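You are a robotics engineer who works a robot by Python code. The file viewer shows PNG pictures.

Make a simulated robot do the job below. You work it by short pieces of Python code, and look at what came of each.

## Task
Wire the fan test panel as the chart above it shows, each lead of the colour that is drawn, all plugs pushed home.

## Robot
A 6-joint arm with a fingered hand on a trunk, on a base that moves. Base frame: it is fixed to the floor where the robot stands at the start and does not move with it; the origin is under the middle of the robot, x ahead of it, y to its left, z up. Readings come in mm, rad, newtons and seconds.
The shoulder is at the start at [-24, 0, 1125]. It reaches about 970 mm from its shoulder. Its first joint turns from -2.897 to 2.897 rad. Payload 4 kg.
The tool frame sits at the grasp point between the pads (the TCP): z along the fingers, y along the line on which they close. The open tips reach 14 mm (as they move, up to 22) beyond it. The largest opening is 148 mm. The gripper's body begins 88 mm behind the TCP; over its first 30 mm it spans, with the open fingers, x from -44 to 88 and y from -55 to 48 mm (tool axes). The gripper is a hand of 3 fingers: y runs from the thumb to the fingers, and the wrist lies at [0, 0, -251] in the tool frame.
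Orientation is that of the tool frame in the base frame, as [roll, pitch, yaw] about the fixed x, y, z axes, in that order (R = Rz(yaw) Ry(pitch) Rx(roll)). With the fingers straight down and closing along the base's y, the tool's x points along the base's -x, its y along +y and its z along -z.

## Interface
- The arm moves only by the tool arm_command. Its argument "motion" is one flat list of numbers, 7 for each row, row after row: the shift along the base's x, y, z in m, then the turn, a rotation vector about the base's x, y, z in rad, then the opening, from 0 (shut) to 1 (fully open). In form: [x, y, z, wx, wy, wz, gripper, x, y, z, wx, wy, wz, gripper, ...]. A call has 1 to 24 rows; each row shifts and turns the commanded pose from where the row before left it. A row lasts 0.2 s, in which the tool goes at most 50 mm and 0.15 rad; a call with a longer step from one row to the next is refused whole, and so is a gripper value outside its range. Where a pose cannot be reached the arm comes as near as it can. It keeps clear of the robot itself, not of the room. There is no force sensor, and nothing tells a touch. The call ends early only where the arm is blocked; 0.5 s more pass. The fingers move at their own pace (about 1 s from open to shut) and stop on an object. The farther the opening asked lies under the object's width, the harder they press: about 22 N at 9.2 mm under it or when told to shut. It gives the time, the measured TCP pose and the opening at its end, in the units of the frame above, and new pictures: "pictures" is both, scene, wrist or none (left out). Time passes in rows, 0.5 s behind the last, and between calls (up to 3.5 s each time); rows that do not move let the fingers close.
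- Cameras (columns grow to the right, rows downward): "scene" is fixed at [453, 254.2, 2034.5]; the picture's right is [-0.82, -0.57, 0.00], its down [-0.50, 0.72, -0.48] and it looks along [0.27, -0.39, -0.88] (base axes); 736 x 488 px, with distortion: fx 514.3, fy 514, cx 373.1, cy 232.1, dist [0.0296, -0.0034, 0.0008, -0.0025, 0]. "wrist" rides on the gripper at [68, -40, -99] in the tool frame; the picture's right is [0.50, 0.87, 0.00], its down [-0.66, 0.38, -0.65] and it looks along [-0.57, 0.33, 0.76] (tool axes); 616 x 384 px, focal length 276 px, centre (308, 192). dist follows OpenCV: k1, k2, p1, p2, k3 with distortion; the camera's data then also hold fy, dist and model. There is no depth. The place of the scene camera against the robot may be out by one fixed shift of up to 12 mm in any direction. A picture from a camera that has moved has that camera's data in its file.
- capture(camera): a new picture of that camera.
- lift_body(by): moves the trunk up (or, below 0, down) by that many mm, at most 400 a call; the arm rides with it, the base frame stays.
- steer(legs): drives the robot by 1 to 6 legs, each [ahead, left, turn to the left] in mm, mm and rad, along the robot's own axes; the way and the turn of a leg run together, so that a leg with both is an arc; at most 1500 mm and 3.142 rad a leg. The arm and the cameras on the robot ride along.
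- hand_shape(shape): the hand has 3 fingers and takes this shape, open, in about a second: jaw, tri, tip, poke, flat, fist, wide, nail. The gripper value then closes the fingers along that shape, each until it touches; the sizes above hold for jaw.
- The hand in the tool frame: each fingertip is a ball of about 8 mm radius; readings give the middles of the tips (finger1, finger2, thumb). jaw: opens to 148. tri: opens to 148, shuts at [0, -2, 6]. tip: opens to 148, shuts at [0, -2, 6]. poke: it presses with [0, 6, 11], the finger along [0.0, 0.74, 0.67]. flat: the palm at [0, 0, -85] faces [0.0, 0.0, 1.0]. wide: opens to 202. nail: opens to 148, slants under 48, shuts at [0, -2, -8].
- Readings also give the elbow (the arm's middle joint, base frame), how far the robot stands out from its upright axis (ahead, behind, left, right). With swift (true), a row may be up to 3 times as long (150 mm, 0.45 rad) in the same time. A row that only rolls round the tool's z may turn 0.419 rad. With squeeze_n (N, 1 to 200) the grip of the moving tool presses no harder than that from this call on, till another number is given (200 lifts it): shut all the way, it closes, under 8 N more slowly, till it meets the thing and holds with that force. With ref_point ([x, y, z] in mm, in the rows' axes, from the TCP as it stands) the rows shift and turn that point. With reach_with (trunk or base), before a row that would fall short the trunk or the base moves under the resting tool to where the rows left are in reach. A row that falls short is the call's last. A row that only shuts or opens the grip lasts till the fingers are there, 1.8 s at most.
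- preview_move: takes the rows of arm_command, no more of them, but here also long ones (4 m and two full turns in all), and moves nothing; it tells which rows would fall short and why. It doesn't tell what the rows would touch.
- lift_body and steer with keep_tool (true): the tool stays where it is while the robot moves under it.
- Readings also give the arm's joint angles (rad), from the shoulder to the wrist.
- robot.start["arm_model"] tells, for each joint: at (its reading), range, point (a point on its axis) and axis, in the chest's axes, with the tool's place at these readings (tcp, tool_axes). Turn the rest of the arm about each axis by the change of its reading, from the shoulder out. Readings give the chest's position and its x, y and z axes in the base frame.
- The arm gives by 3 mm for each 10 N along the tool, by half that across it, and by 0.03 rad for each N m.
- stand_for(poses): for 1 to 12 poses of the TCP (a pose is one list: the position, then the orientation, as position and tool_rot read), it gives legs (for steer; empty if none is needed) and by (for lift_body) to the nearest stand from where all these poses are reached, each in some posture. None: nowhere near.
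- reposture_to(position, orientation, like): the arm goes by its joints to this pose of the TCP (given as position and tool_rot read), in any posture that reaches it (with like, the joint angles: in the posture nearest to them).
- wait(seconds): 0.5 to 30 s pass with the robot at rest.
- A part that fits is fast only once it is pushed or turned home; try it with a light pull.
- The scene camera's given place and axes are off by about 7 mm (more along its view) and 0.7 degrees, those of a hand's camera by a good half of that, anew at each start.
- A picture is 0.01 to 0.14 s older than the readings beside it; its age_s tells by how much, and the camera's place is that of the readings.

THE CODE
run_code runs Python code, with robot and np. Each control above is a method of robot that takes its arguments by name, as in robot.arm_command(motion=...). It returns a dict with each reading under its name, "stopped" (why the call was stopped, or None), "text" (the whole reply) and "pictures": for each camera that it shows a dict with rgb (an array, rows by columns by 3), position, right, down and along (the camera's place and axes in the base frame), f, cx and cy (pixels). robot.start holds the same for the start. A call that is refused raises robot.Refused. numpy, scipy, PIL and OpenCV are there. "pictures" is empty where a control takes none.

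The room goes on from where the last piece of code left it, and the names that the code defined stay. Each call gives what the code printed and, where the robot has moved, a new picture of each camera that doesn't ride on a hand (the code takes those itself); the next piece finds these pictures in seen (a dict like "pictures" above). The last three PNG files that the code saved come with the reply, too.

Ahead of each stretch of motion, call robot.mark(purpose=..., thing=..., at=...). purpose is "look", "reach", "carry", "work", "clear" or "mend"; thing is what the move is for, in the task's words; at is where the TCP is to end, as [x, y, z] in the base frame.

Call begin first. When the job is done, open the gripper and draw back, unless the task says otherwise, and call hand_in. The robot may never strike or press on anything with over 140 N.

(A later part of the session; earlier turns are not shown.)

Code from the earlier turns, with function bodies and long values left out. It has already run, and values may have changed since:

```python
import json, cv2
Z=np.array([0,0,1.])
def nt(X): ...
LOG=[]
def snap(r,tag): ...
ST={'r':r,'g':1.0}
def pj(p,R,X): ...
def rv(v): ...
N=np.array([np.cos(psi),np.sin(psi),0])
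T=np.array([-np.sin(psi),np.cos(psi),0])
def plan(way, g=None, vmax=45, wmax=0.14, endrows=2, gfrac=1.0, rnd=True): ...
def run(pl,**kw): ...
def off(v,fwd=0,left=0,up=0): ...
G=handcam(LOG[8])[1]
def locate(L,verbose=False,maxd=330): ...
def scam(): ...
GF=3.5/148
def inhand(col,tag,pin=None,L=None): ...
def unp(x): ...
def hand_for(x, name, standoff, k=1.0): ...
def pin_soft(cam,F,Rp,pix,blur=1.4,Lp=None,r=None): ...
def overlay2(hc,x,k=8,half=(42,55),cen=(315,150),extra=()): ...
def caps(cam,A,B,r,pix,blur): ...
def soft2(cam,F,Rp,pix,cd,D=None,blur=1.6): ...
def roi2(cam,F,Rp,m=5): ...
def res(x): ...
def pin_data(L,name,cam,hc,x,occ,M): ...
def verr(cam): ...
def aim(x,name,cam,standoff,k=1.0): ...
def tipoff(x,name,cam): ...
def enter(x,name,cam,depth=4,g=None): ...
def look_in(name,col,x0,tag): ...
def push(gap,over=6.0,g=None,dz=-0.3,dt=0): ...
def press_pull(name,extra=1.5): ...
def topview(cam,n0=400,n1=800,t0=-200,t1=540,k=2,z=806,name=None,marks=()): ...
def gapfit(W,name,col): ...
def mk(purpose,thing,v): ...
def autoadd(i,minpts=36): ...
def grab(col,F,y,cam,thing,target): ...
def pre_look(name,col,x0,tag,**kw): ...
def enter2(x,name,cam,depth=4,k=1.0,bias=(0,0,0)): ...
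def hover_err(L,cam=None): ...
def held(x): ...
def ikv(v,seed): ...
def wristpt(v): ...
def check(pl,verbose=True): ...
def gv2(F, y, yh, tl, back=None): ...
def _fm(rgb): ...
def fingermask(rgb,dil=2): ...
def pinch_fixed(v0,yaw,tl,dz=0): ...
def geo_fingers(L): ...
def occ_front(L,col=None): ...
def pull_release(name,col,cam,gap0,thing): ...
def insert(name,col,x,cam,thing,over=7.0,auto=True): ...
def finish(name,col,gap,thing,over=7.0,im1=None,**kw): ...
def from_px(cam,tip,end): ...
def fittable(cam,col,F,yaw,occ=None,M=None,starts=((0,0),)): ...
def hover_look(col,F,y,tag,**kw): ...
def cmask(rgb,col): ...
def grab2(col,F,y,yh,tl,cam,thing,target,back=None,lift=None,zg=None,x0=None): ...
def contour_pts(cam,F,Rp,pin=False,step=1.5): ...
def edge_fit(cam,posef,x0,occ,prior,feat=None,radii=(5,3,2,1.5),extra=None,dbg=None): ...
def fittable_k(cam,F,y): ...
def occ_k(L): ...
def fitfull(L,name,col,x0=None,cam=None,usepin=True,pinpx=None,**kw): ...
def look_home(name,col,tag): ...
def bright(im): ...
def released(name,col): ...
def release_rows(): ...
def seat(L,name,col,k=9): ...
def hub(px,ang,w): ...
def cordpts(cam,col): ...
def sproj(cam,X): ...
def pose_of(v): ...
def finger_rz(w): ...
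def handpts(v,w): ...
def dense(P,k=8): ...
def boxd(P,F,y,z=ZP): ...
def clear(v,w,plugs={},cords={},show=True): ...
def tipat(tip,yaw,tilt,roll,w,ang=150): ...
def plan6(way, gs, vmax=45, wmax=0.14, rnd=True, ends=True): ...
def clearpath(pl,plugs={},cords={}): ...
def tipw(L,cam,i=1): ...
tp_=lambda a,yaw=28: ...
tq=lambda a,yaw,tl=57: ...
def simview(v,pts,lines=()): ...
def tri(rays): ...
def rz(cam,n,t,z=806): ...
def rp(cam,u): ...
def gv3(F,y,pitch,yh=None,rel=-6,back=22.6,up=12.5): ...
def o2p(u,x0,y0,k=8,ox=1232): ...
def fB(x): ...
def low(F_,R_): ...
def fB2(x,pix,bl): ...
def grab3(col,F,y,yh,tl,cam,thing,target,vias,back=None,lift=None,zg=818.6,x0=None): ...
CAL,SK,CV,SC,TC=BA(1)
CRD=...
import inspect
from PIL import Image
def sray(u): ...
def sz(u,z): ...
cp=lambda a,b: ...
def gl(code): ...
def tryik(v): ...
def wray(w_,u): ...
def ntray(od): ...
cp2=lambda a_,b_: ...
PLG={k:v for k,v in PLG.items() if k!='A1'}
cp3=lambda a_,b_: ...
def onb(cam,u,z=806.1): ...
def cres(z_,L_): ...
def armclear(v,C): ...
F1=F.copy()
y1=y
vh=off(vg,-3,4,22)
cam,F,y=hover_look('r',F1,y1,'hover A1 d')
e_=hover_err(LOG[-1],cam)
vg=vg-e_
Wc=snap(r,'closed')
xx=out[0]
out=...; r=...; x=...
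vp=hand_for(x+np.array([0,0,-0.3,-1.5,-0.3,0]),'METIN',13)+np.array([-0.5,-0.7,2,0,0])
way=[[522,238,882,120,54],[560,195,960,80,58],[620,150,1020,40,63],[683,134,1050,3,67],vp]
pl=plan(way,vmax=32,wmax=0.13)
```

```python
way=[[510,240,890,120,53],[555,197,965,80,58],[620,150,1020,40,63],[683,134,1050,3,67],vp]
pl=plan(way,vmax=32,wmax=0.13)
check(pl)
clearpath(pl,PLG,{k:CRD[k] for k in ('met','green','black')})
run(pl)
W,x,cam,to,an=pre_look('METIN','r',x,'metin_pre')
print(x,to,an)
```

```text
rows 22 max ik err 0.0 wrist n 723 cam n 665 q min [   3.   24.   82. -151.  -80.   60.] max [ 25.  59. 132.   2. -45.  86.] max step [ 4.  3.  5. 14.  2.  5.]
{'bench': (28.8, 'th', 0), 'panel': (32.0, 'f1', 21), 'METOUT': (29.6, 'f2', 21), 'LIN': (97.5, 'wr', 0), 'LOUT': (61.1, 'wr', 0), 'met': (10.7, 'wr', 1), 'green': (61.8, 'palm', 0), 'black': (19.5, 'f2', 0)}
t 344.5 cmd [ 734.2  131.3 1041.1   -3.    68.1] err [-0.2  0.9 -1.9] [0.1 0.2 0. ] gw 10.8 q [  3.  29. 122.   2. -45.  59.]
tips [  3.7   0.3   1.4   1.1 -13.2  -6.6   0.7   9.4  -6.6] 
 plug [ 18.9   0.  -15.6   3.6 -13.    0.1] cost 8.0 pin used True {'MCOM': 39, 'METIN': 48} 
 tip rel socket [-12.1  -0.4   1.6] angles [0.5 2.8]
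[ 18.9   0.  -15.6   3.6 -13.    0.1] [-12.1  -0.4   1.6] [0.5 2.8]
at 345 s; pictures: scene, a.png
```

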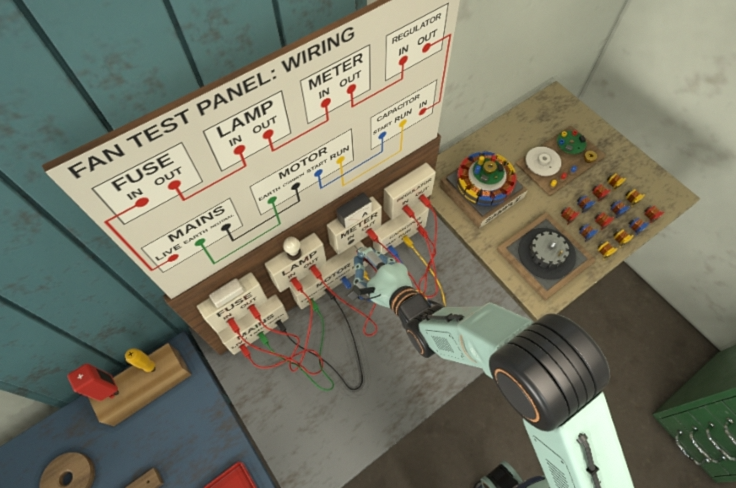

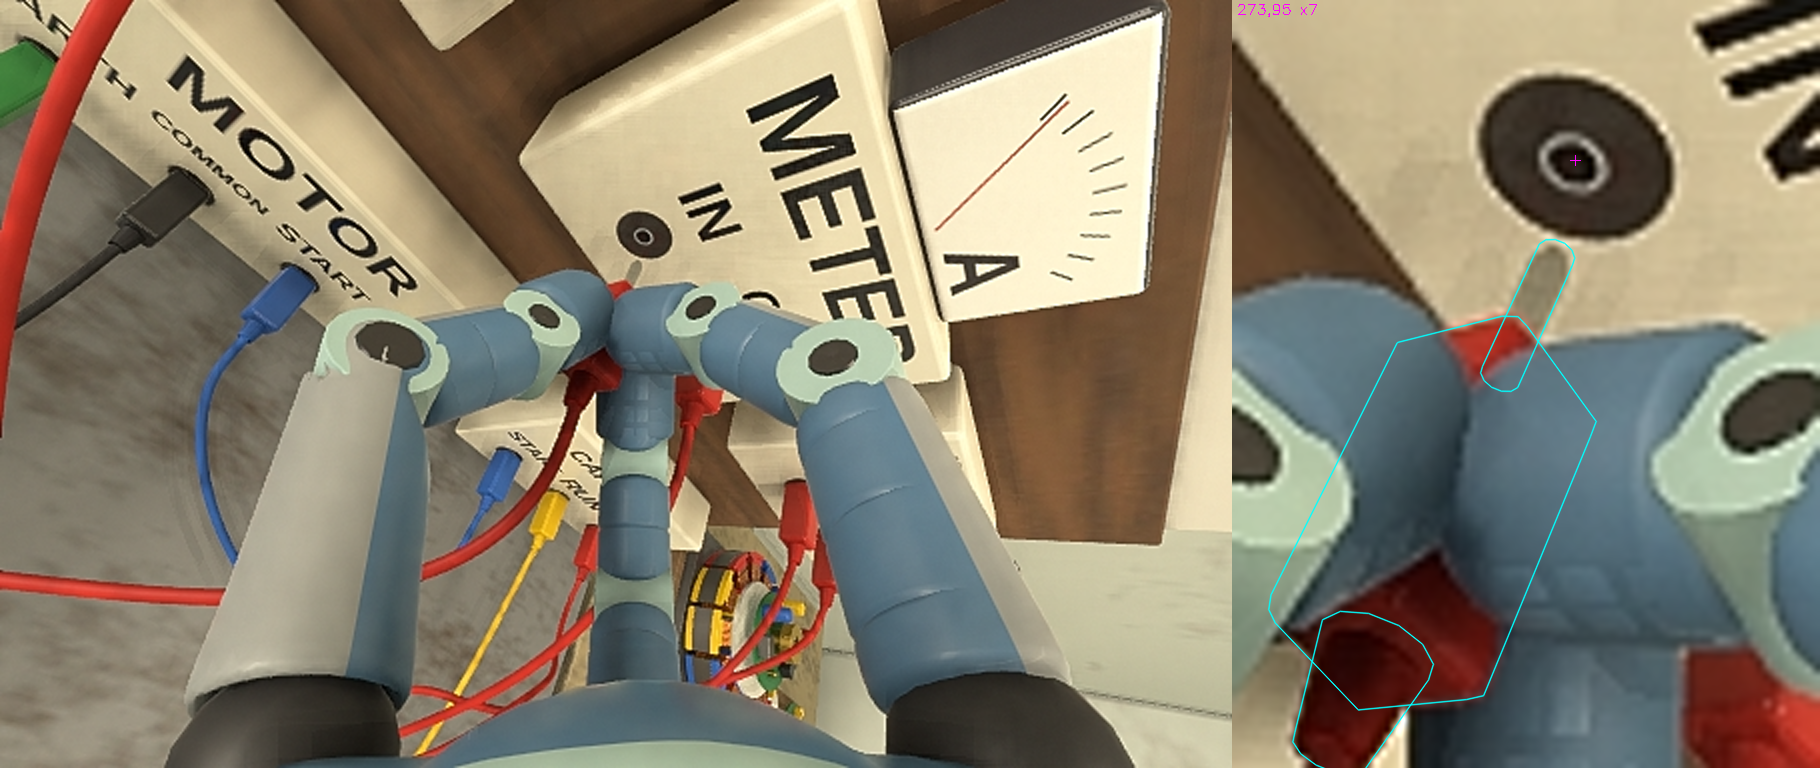

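```python
ok,x,cam,Fw=insert('METIN','r',x,cam,'red plug in METER IN')
print(ok,x,Fw,ST['cmd'])
```

```text
t 346.2 cmd [ 751.1  132.1 1041.4   -3.6   65. ] err [-1.   1.  -2.6] [0.1 0.2 0.1] gw 11.8 q [  3.  29. 118.   4. -38.  58.]
tips [  5.    0.8   2.4   1.1 -13.2  -6.6  -0.1   8.6  -6.6] 
 plug [ 18.7  -0.1 -15.9   3.5 -13.8   0.2] front rel socket [-10.5  -0.5  -0.9] angles [-0.1 -1.1] defl [ 0.5 -0.1 -2.2] cost 6.3
t 348.1 cmd [ 768.6  132.1 1039.7   -3.6   65. ] err [-6.1  2.2 -1.3] [0.1 0.3 0.1] gw 11.7 q [  3.  31. 115.   4. -36.  58.]
push METIN tips [  2.2   0.9   1.    1.1 -13.2  -6.6  -0.1   8.6  -6.6] gap -0.5 angles [ 0.2  0.9 -2.1] defl [-4.9  0.4 -0.5] tcp-socket [-20.    1.3  10.5]
t 349.0 cmd [ 761.3  132.1 1041.9   -3.6   65. ] err [ 0.5  0.4 -2.4] [0.1 0.3 0.2] gw 11.0 q [  3.  30. 116.   3. -36.  58.]
pull METIN tips [  2.2   0.9   1.    1.1 -13.2  -6.6   1.1   9.3  -7.8] gap -0.1 angles [ 0.6  0.8 -1. ] defl [ 1.3  0.  -2.4] tcp-socket [-21.2   0.9  10.8]
t 350.5 cmd [ 745.3  134.1 1057.9   -3.6   65. ] err [ 1.1  0.1 -1.1] [0.1 0.1 0.1] gw 24.7 q [  3.  27. 119.   4. -36.  58.]
True [ 18.7  -0.1 -15.9   3.5 -13.8   0.2] [-10.5  -0.5  -0.9] [ 745.3  134.1 1057.9   -3.6   65. ]
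at 350 s; pictures: scene, c.png, a.png, b.png
```

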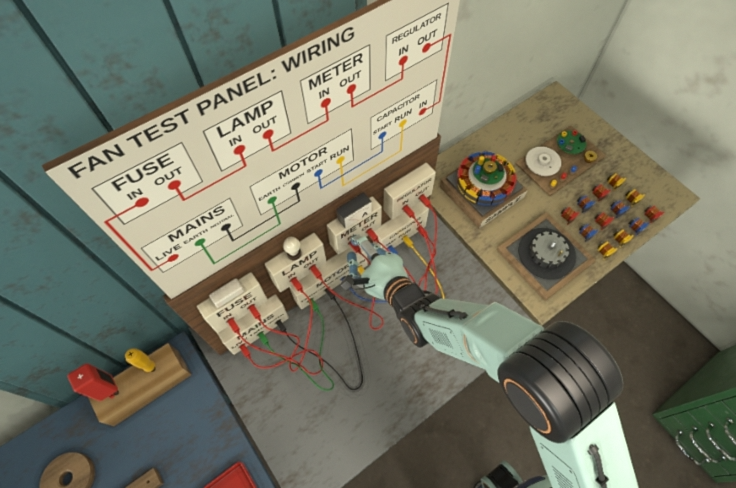

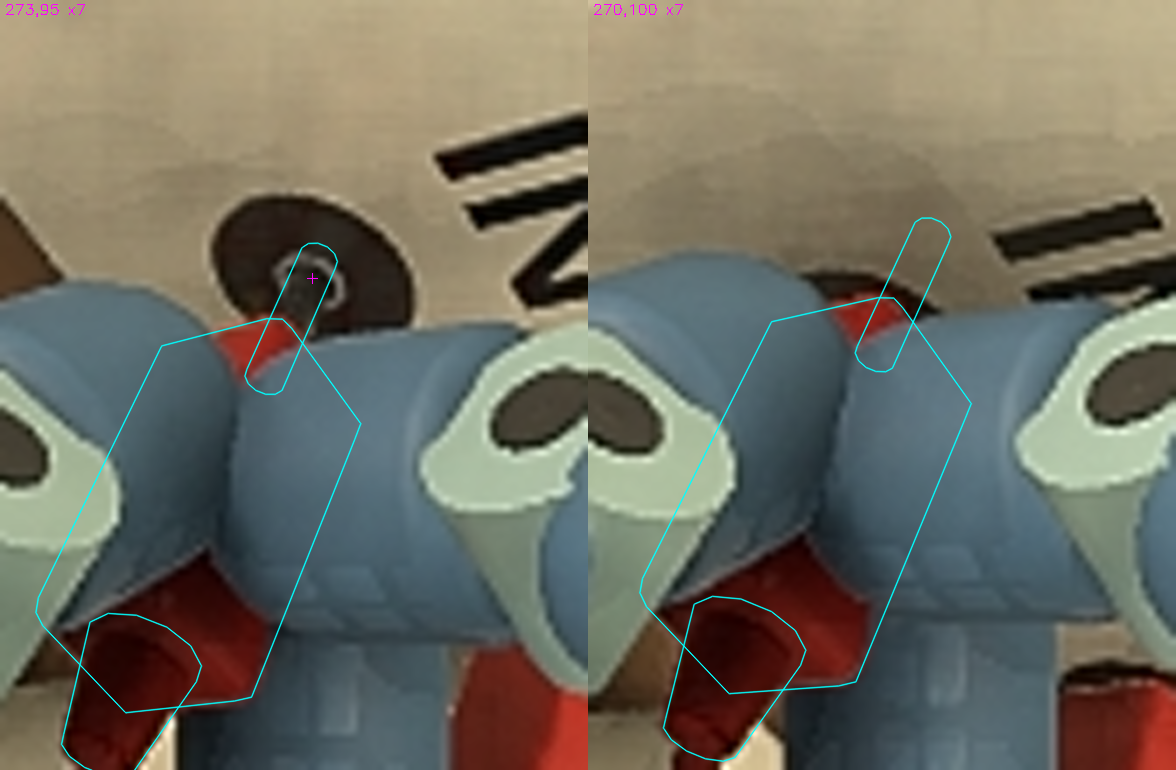

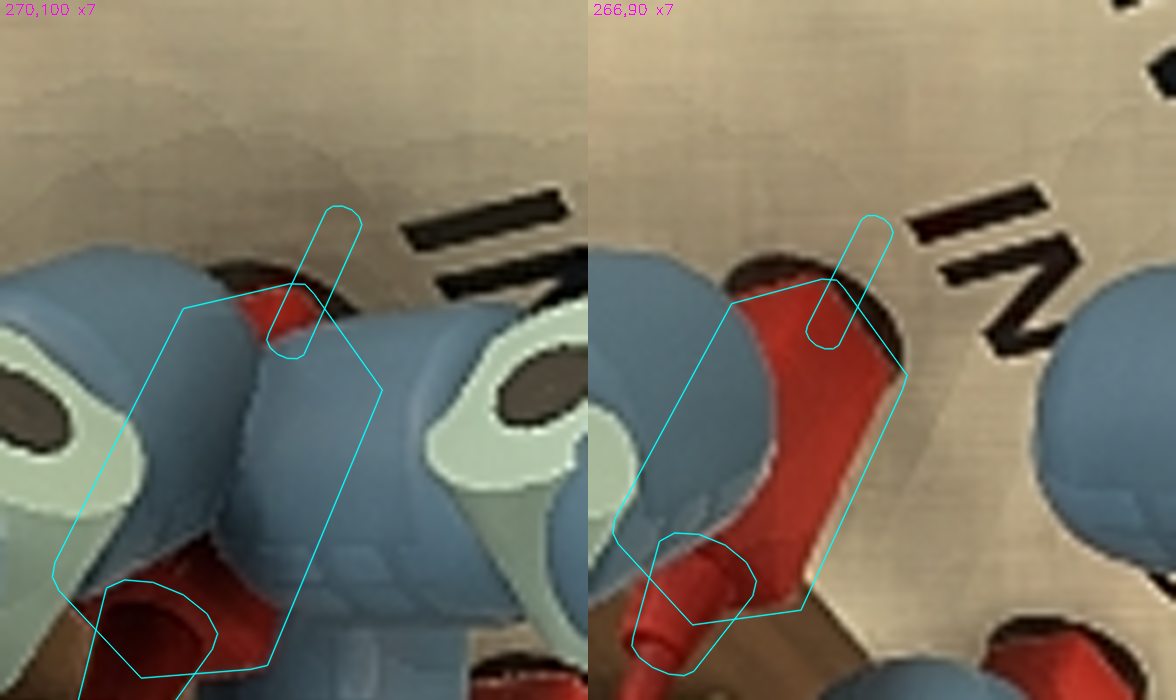

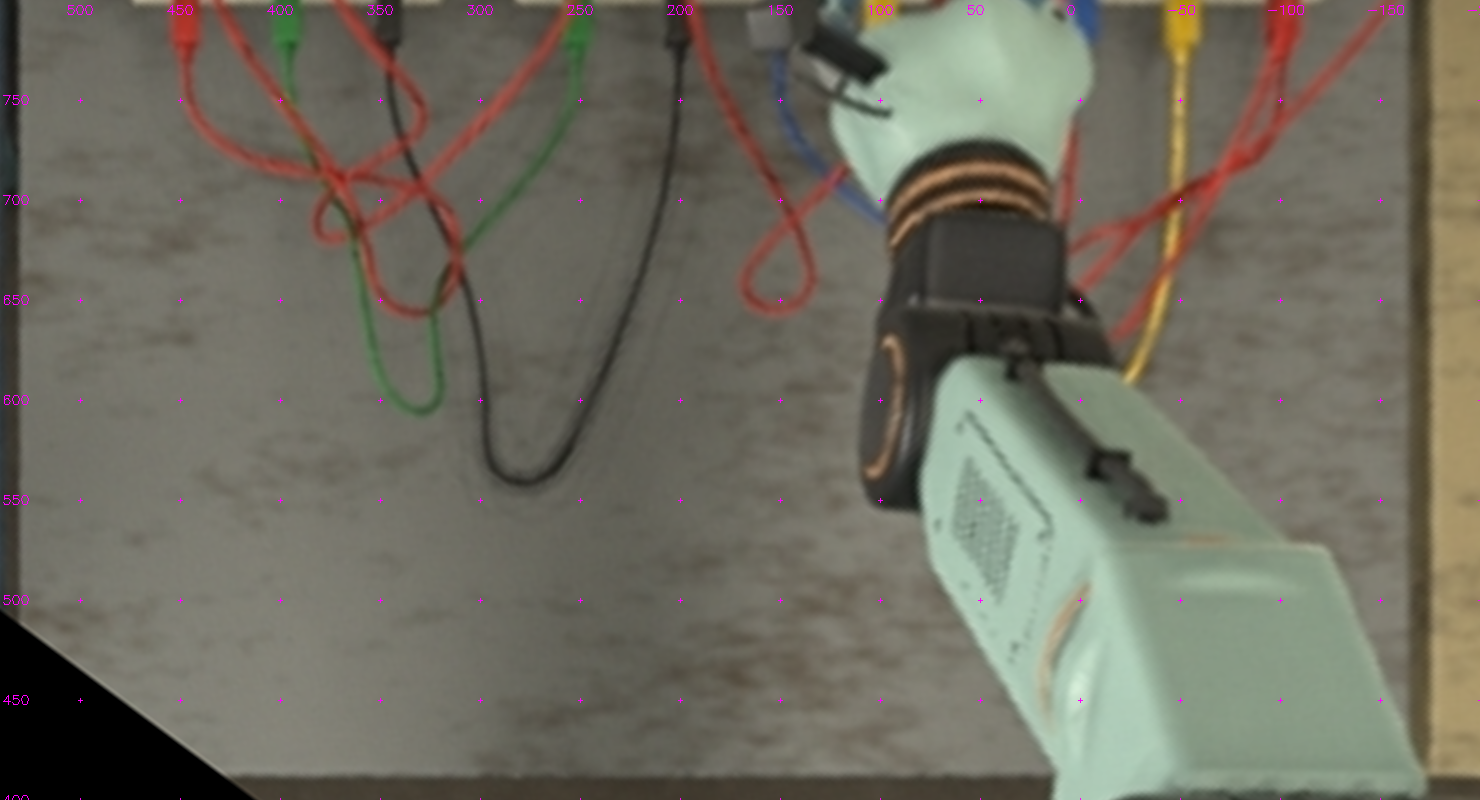

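```python
ve=np.array([600,150,1120,0,58.])
pl=plan([[700,136,1082,-3,64],ve],g=25/148,vmax=34)
gs=np.interp(np.arange(len(pl)),[0,1,len(pl)-1],[25/148,0.25,1.0])
pl=[(e[0],float(g_)) for e,g_ in zip(pl,gs)]
check(pl); clearpath(pl,PLG,{k:CRD[k] for k in ('met','green')})
mk('clear','fan test panel',ve)
r=run(pl)
Wf=snap(r,'final')
Image.fromarray(Wf['rgb']).resize((1848,1152),Image.BICUBIC).save('a.png')
sc=scam()
Image.fromarray(sc['rgb'][150:410,180:470]).resize((1450,1300),Image.BICUBIC).save('b.png')
print(r['grip_width'])
```

```text
rows 6 max ik err 0.0 wrist n 549 cam n 665 q min [  3.   0. 122.  -2. -36.  58.] max [  3.  24. 140.   3. -25.  62.] max step [0. 6. 5. 2. 4. 1.]
{'bench': (241.2, 'th', 0), 'panel': (21.6, 'f1', 0), 'METOUT': (26.1, 'f2', 0), 'LIN': (103.1, 'th', 0), 'LOUT': (62.6, 'th', 0), 'met': (28.4, 'f2', 0), 'green': (183.3, 'th', 5)}
t 352.2 cmd [ 600.  150. 1120.    0.   58.] err [ 1.6  1.2 -4.7] [0. 0. 0.] gw 133.2 q [  3.   1. 140.  -2. -25.  62.]
133.2
at 352 s; pictures: scene, a.png, b.png
```

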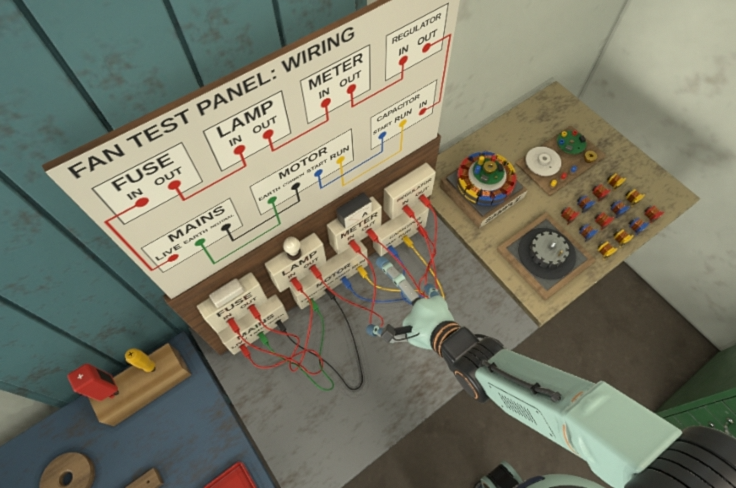

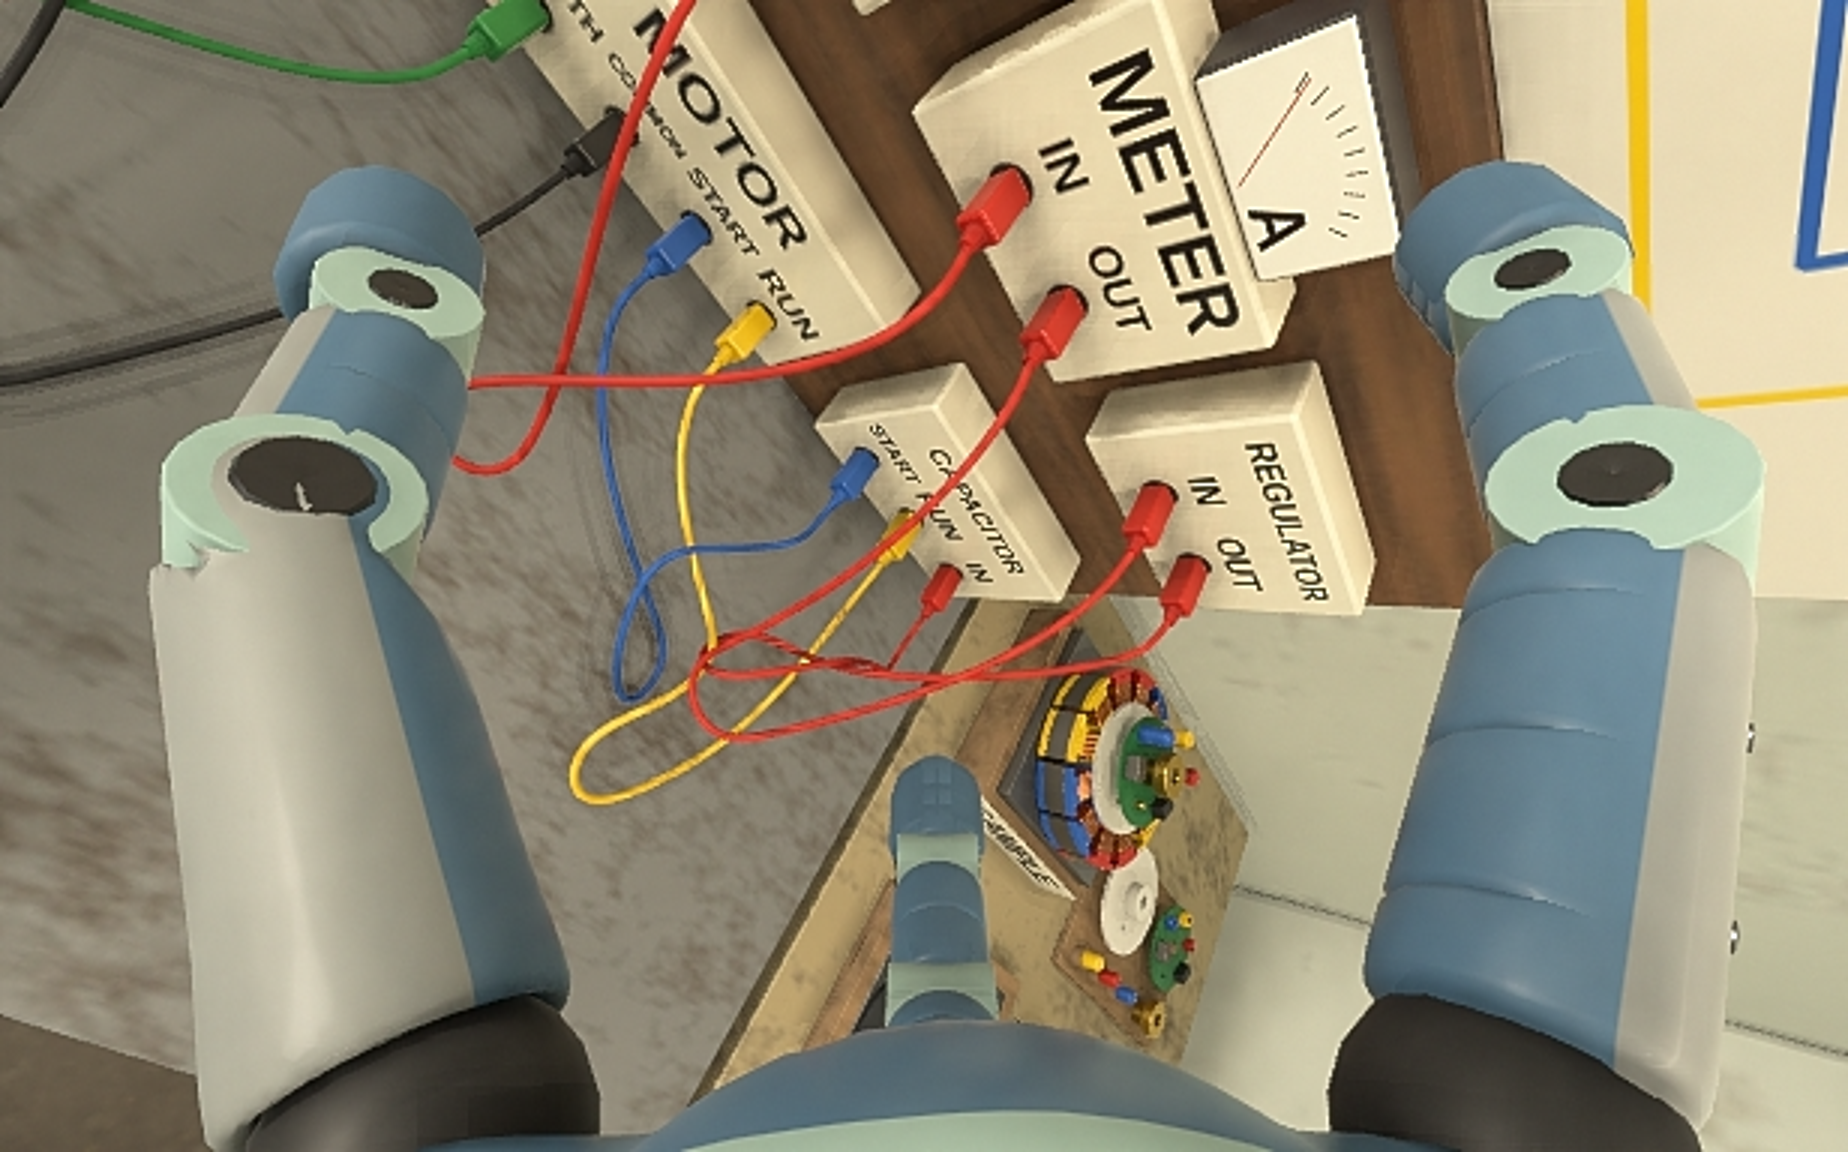

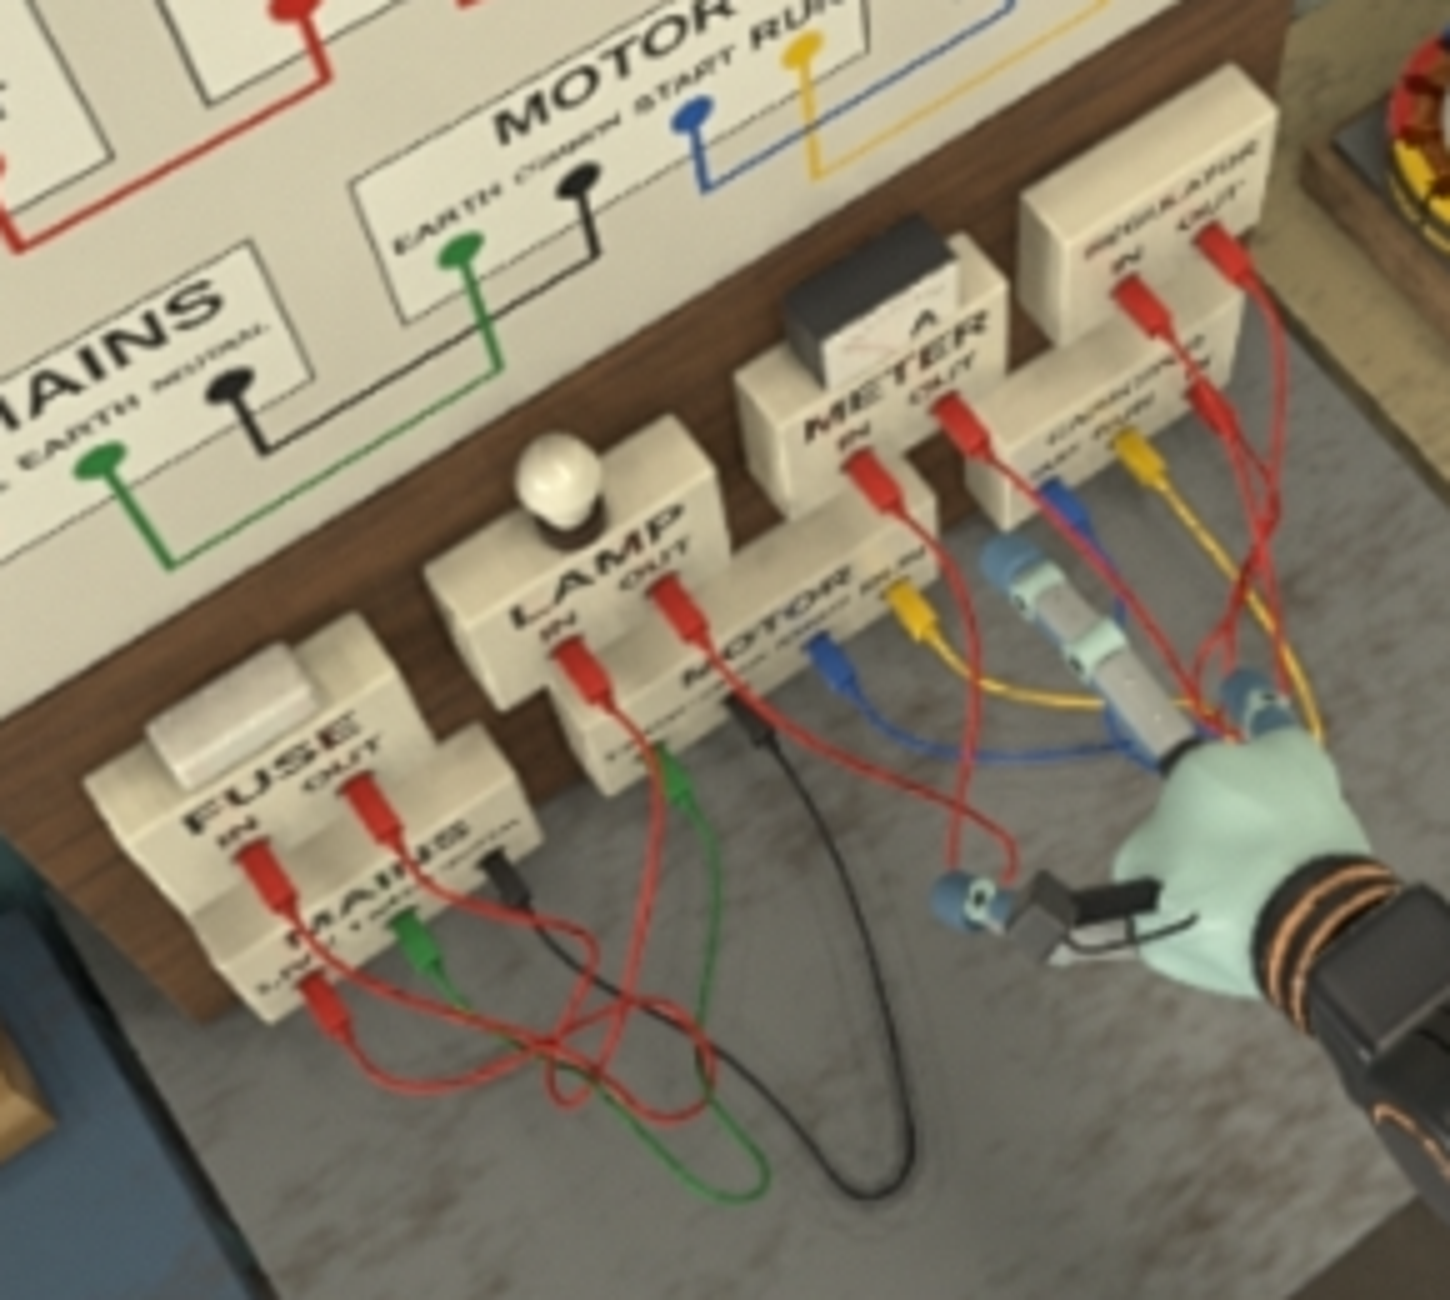

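```python
print(list(SK.keys())); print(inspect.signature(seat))
COL={'LIVE':'r','FIN':'r','FOUT':'r','LIN':'r','LOUT':'r','METIN':'r','METOUT':'r','RIN':'r','ROUT':'r','CIN':'r'}
print({k:np.round(nt(v),1).tolist() for k,v in SK.items()})
for nm_ in SK:
    col_=COL.get(nm_) or {'MSTART':'b','CSTART':'b','MRUN':'y','CRUN':'y','MEARTH':'g','EARTH':'g','MCOM':'k','NEU':'k'}.get(nm_)
    if nm_ in ('METIN','METOUT','RIN','ROUT','CIN','MSTART','CSTART','MRUN','CRUN','MEARTH'):
        try:
            o_=seat(Wf,nm_,col_); print(nm_, [np.round(e,2) if np.size(e)<8 else type(e) for e in o_] if isinstance(o_,tuple) else type(o_))
        except Exception as e: print(nm_,'err',repr(e))
```

```text
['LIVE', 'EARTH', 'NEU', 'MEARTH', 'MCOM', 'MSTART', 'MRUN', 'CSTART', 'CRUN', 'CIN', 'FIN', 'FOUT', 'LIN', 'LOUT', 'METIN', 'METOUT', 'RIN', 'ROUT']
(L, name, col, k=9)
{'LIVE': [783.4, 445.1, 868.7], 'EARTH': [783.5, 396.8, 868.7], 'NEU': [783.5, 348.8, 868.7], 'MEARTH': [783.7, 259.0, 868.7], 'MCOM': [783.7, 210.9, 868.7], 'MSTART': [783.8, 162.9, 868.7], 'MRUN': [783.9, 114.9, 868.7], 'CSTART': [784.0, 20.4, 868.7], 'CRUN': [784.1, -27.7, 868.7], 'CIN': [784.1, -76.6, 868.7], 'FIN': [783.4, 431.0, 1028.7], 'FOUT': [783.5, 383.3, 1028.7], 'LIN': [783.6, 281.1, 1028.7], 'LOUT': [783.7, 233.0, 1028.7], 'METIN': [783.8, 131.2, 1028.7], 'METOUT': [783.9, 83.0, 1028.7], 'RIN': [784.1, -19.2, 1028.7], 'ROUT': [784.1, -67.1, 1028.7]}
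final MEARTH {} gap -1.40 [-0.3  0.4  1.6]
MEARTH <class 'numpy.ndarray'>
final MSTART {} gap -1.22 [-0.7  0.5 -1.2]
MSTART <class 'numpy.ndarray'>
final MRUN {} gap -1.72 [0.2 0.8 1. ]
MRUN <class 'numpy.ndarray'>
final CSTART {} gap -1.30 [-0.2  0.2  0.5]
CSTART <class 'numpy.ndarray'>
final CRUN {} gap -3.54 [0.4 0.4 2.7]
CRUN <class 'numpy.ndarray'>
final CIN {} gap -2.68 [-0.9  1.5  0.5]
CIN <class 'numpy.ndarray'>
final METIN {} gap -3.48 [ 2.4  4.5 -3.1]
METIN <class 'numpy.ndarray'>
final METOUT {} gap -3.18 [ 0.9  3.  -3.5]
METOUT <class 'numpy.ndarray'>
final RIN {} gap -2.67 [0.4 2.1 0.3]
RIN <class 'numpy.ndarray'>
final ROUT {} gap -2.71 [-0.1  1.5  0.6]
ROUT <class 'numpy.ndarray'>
at 352 s; pictures: none, as the robot has not moved
```

```python
fr=[robot.capture(camera='wrist')['pictures']['wrist'] for _ in range(6)]
av=np.mean([p['rgb'].astype(float) for p in fr],0).round().astype(np.uint8)
camf=locate(Wf,True); camf=camf[0] if isinstance(camf,tuple) else camf
tiles=[]
for nm_ in ('MEARTH','MCOM','MSTART','MRUN','CSTART','CRUN','CIN','METIN','METOUT','RIN','ROUT'):
    u=pj(camf['position'],camf['R'],(SK[nm_]-N*12)[None])[0]
    x0_,y0_=int(u[0])-19,int(u[1])-19
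    pad=np.pad(av,((40,40),(40,40),(0,0)))
    t_=cv2.resize(pad[y0_+40:y0_+78,x0_+40:x0_+78],None,fx=12,fy=12,interpolation=cv2.INTER_CUBIC)
    cv2.putText(t_,nm_,(5,22),0,0.8,(255,0,255),2); tiles.append(t_)
tiles.append(np.zeros_like(tiles[0]))
Image.fromarray(np.concatenate([np.concatenate(tiles[i:i+4],1) for i in (0,4,8)],0)).save('a.png')
fs=[robot.capture(camera='scene')['pictures']['scene'] for _ in range(8)]
avs=np.mean([p['rgb'].astype(float) for p in fs],0).round().astype(np.uint8)
Image.fromarray(avs[255:375,215:345]).resize((1300,1200),Image.BICUBIC).save('b.png')
```

```text
at 352 s; pictures: a.png, b.png
```

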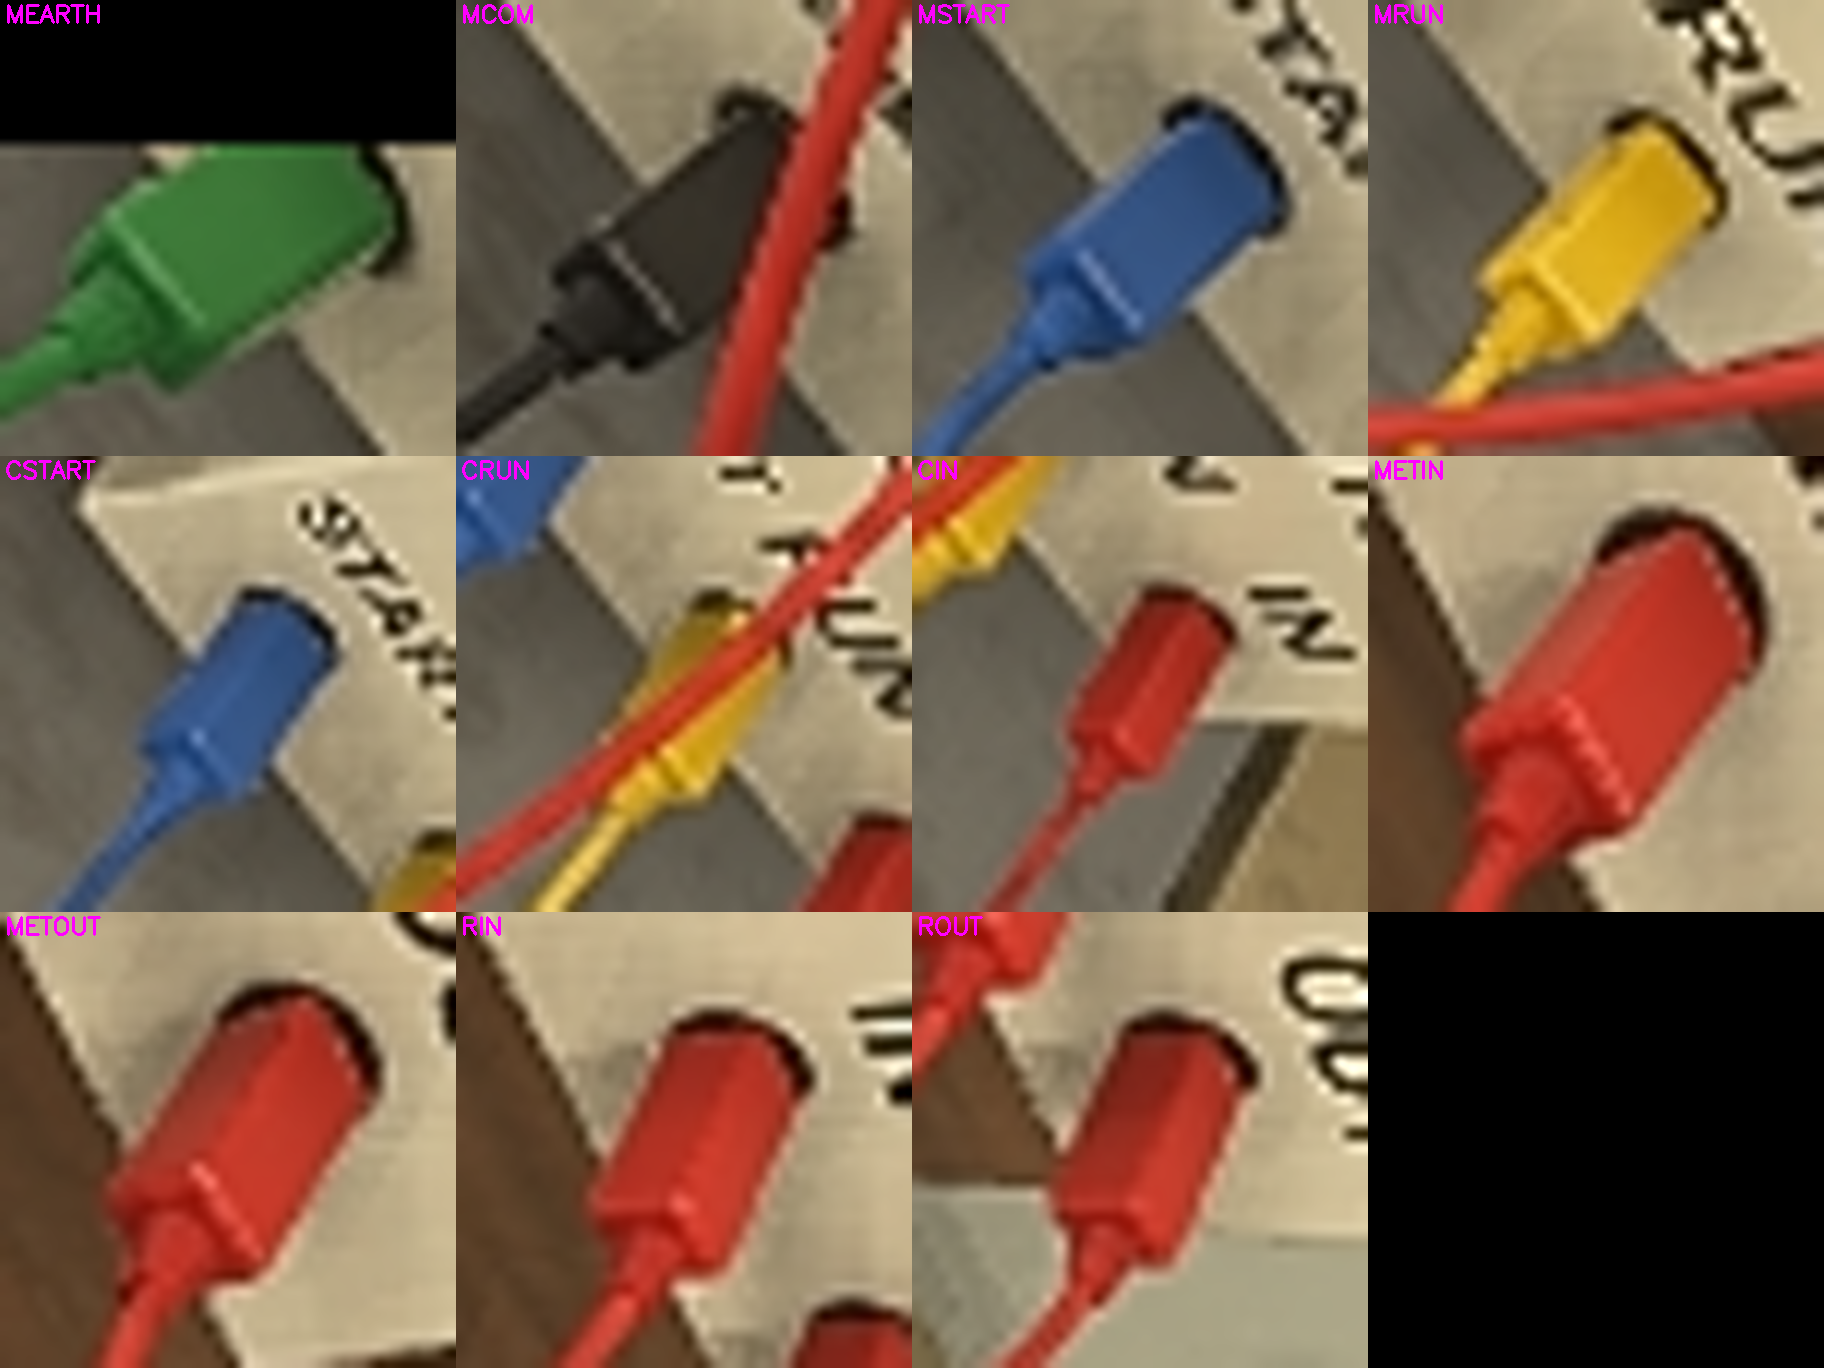

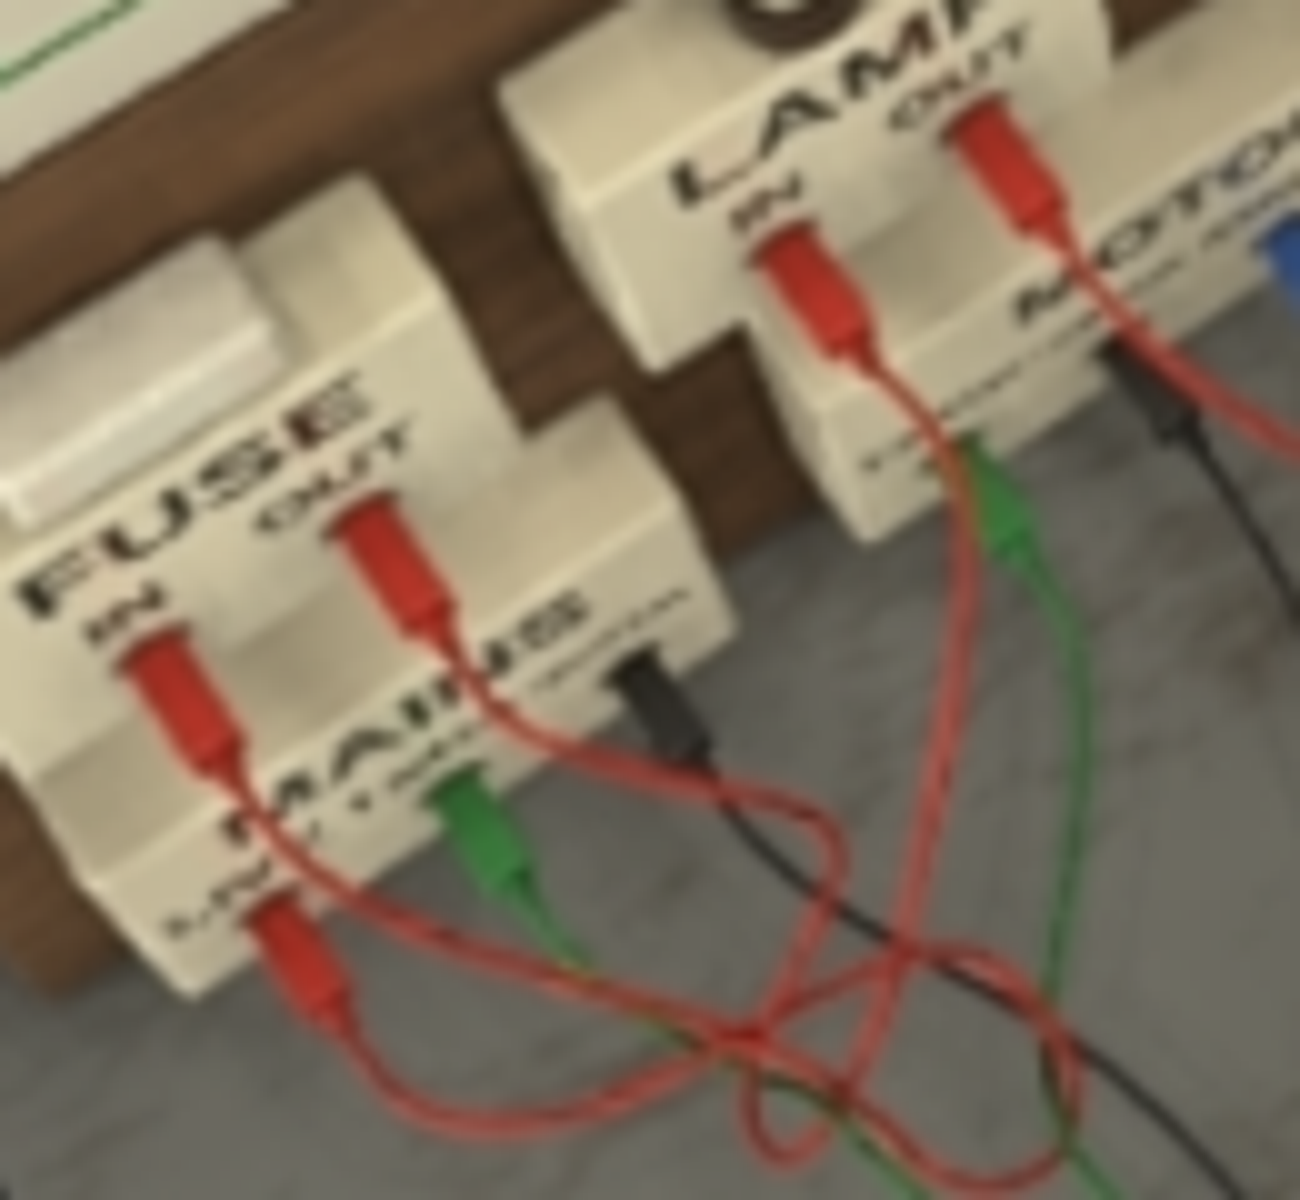

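```python
from scipy.ndimage import map_coordinates
K_=np.array([[sc['f'],0,sc['cx']],[0,sc['fy'],sc['cy']],[0,0,1]]); Rc_=np.array([sc['right'],sc['down'],sc['along']])
def spj(X):
    Xc=(np.array(X,float)-np.array(sc['position']))@Rc_.T
    return cv2.projectPoints(Xc.reshape(-1,1,3),np.zeros(3),np.zeros(3),K_,np.array(sc['dist'],float))[0][:,0]
rows_=[]
for names in (['FIN','FOUT','LIN','LOUT','METIN','METOUT','RIN','ROUT'],['LIVE','EARTH','NEU','MEARTH','MCOM','MSTART','MRUN','CSTART','CRUN','CIN']):
    ts=[]
    for nm_ in names:
        nn,tt=np.meshgrid(np.arange(20,-55,-0.2),np.arange(17,-17,-0.2),indexing='ij')
        X=SK[nm_]+nn.ravel()[:,None]*N+tt.ravel()[:,None]*T
        u=spj(X); t_=np.stack([map_coordinates(avs[...,k].astype(float),[u[:,1],u[:,0]],order=3).reshape(nn.shape) for k in range(3)],-1).clip(0,255).astype(np.uint8).copy()
        for yy in (100,240): t_[yy,:25]=(0,255,255); t_[yy,-25:]=(0,255,255)
        cv2.putText(t_,nm_,(3,18),0,0.6,(255,0,255),2); ts.append(t_)
    while len(ts)<10: ts.append(np.zeros_like(ts[0]))
    rows_.append(np.concatenate(ts,1))
Image.fromarray(np.concatenate(rows_,0)).save('a.png')
```

```text
at 352 s; pictures: a.png
```

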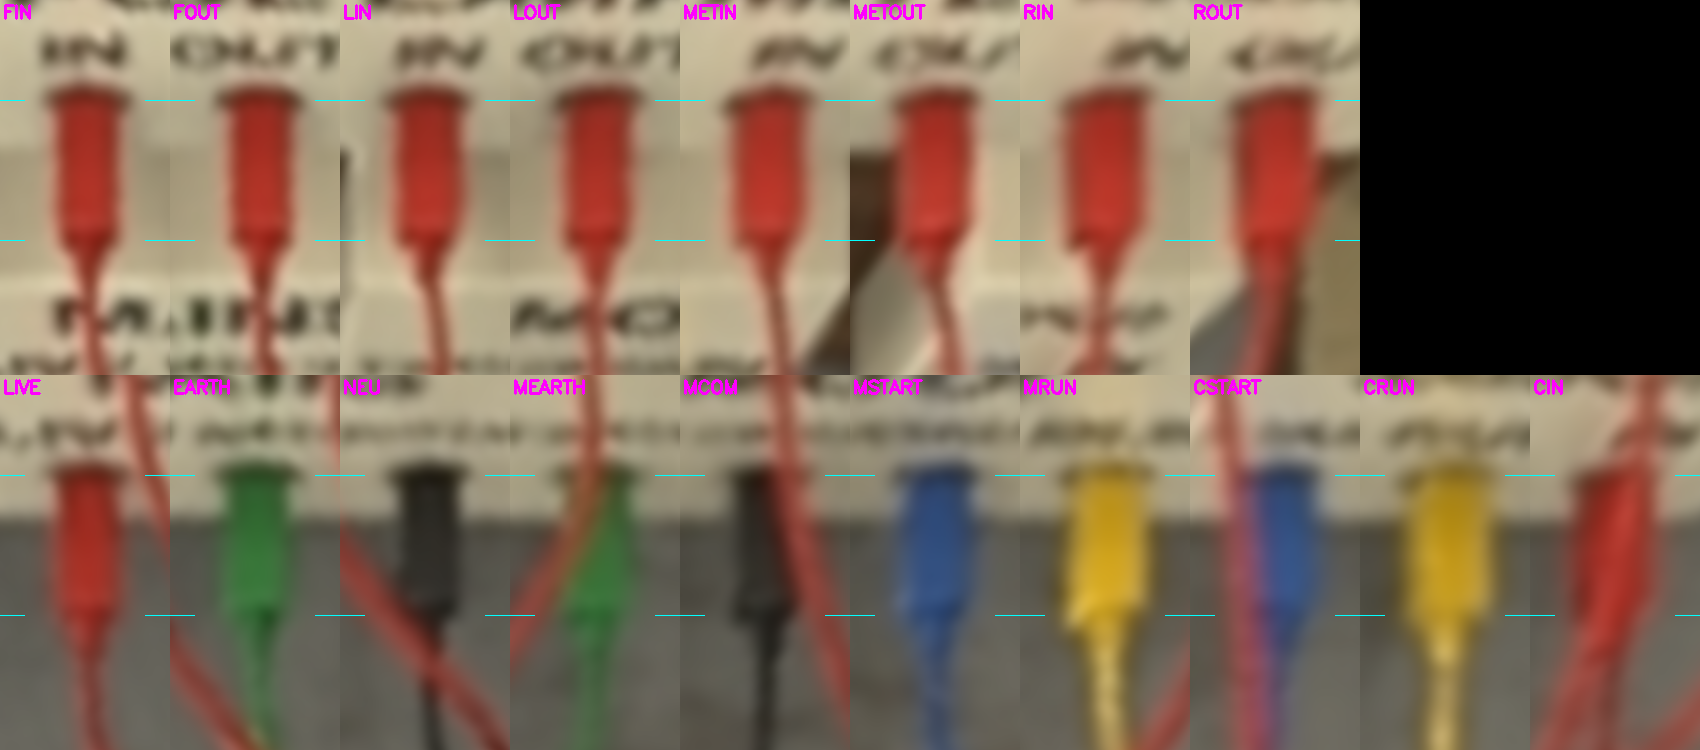

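Request:
hand_in()

```text
Handed in.
```

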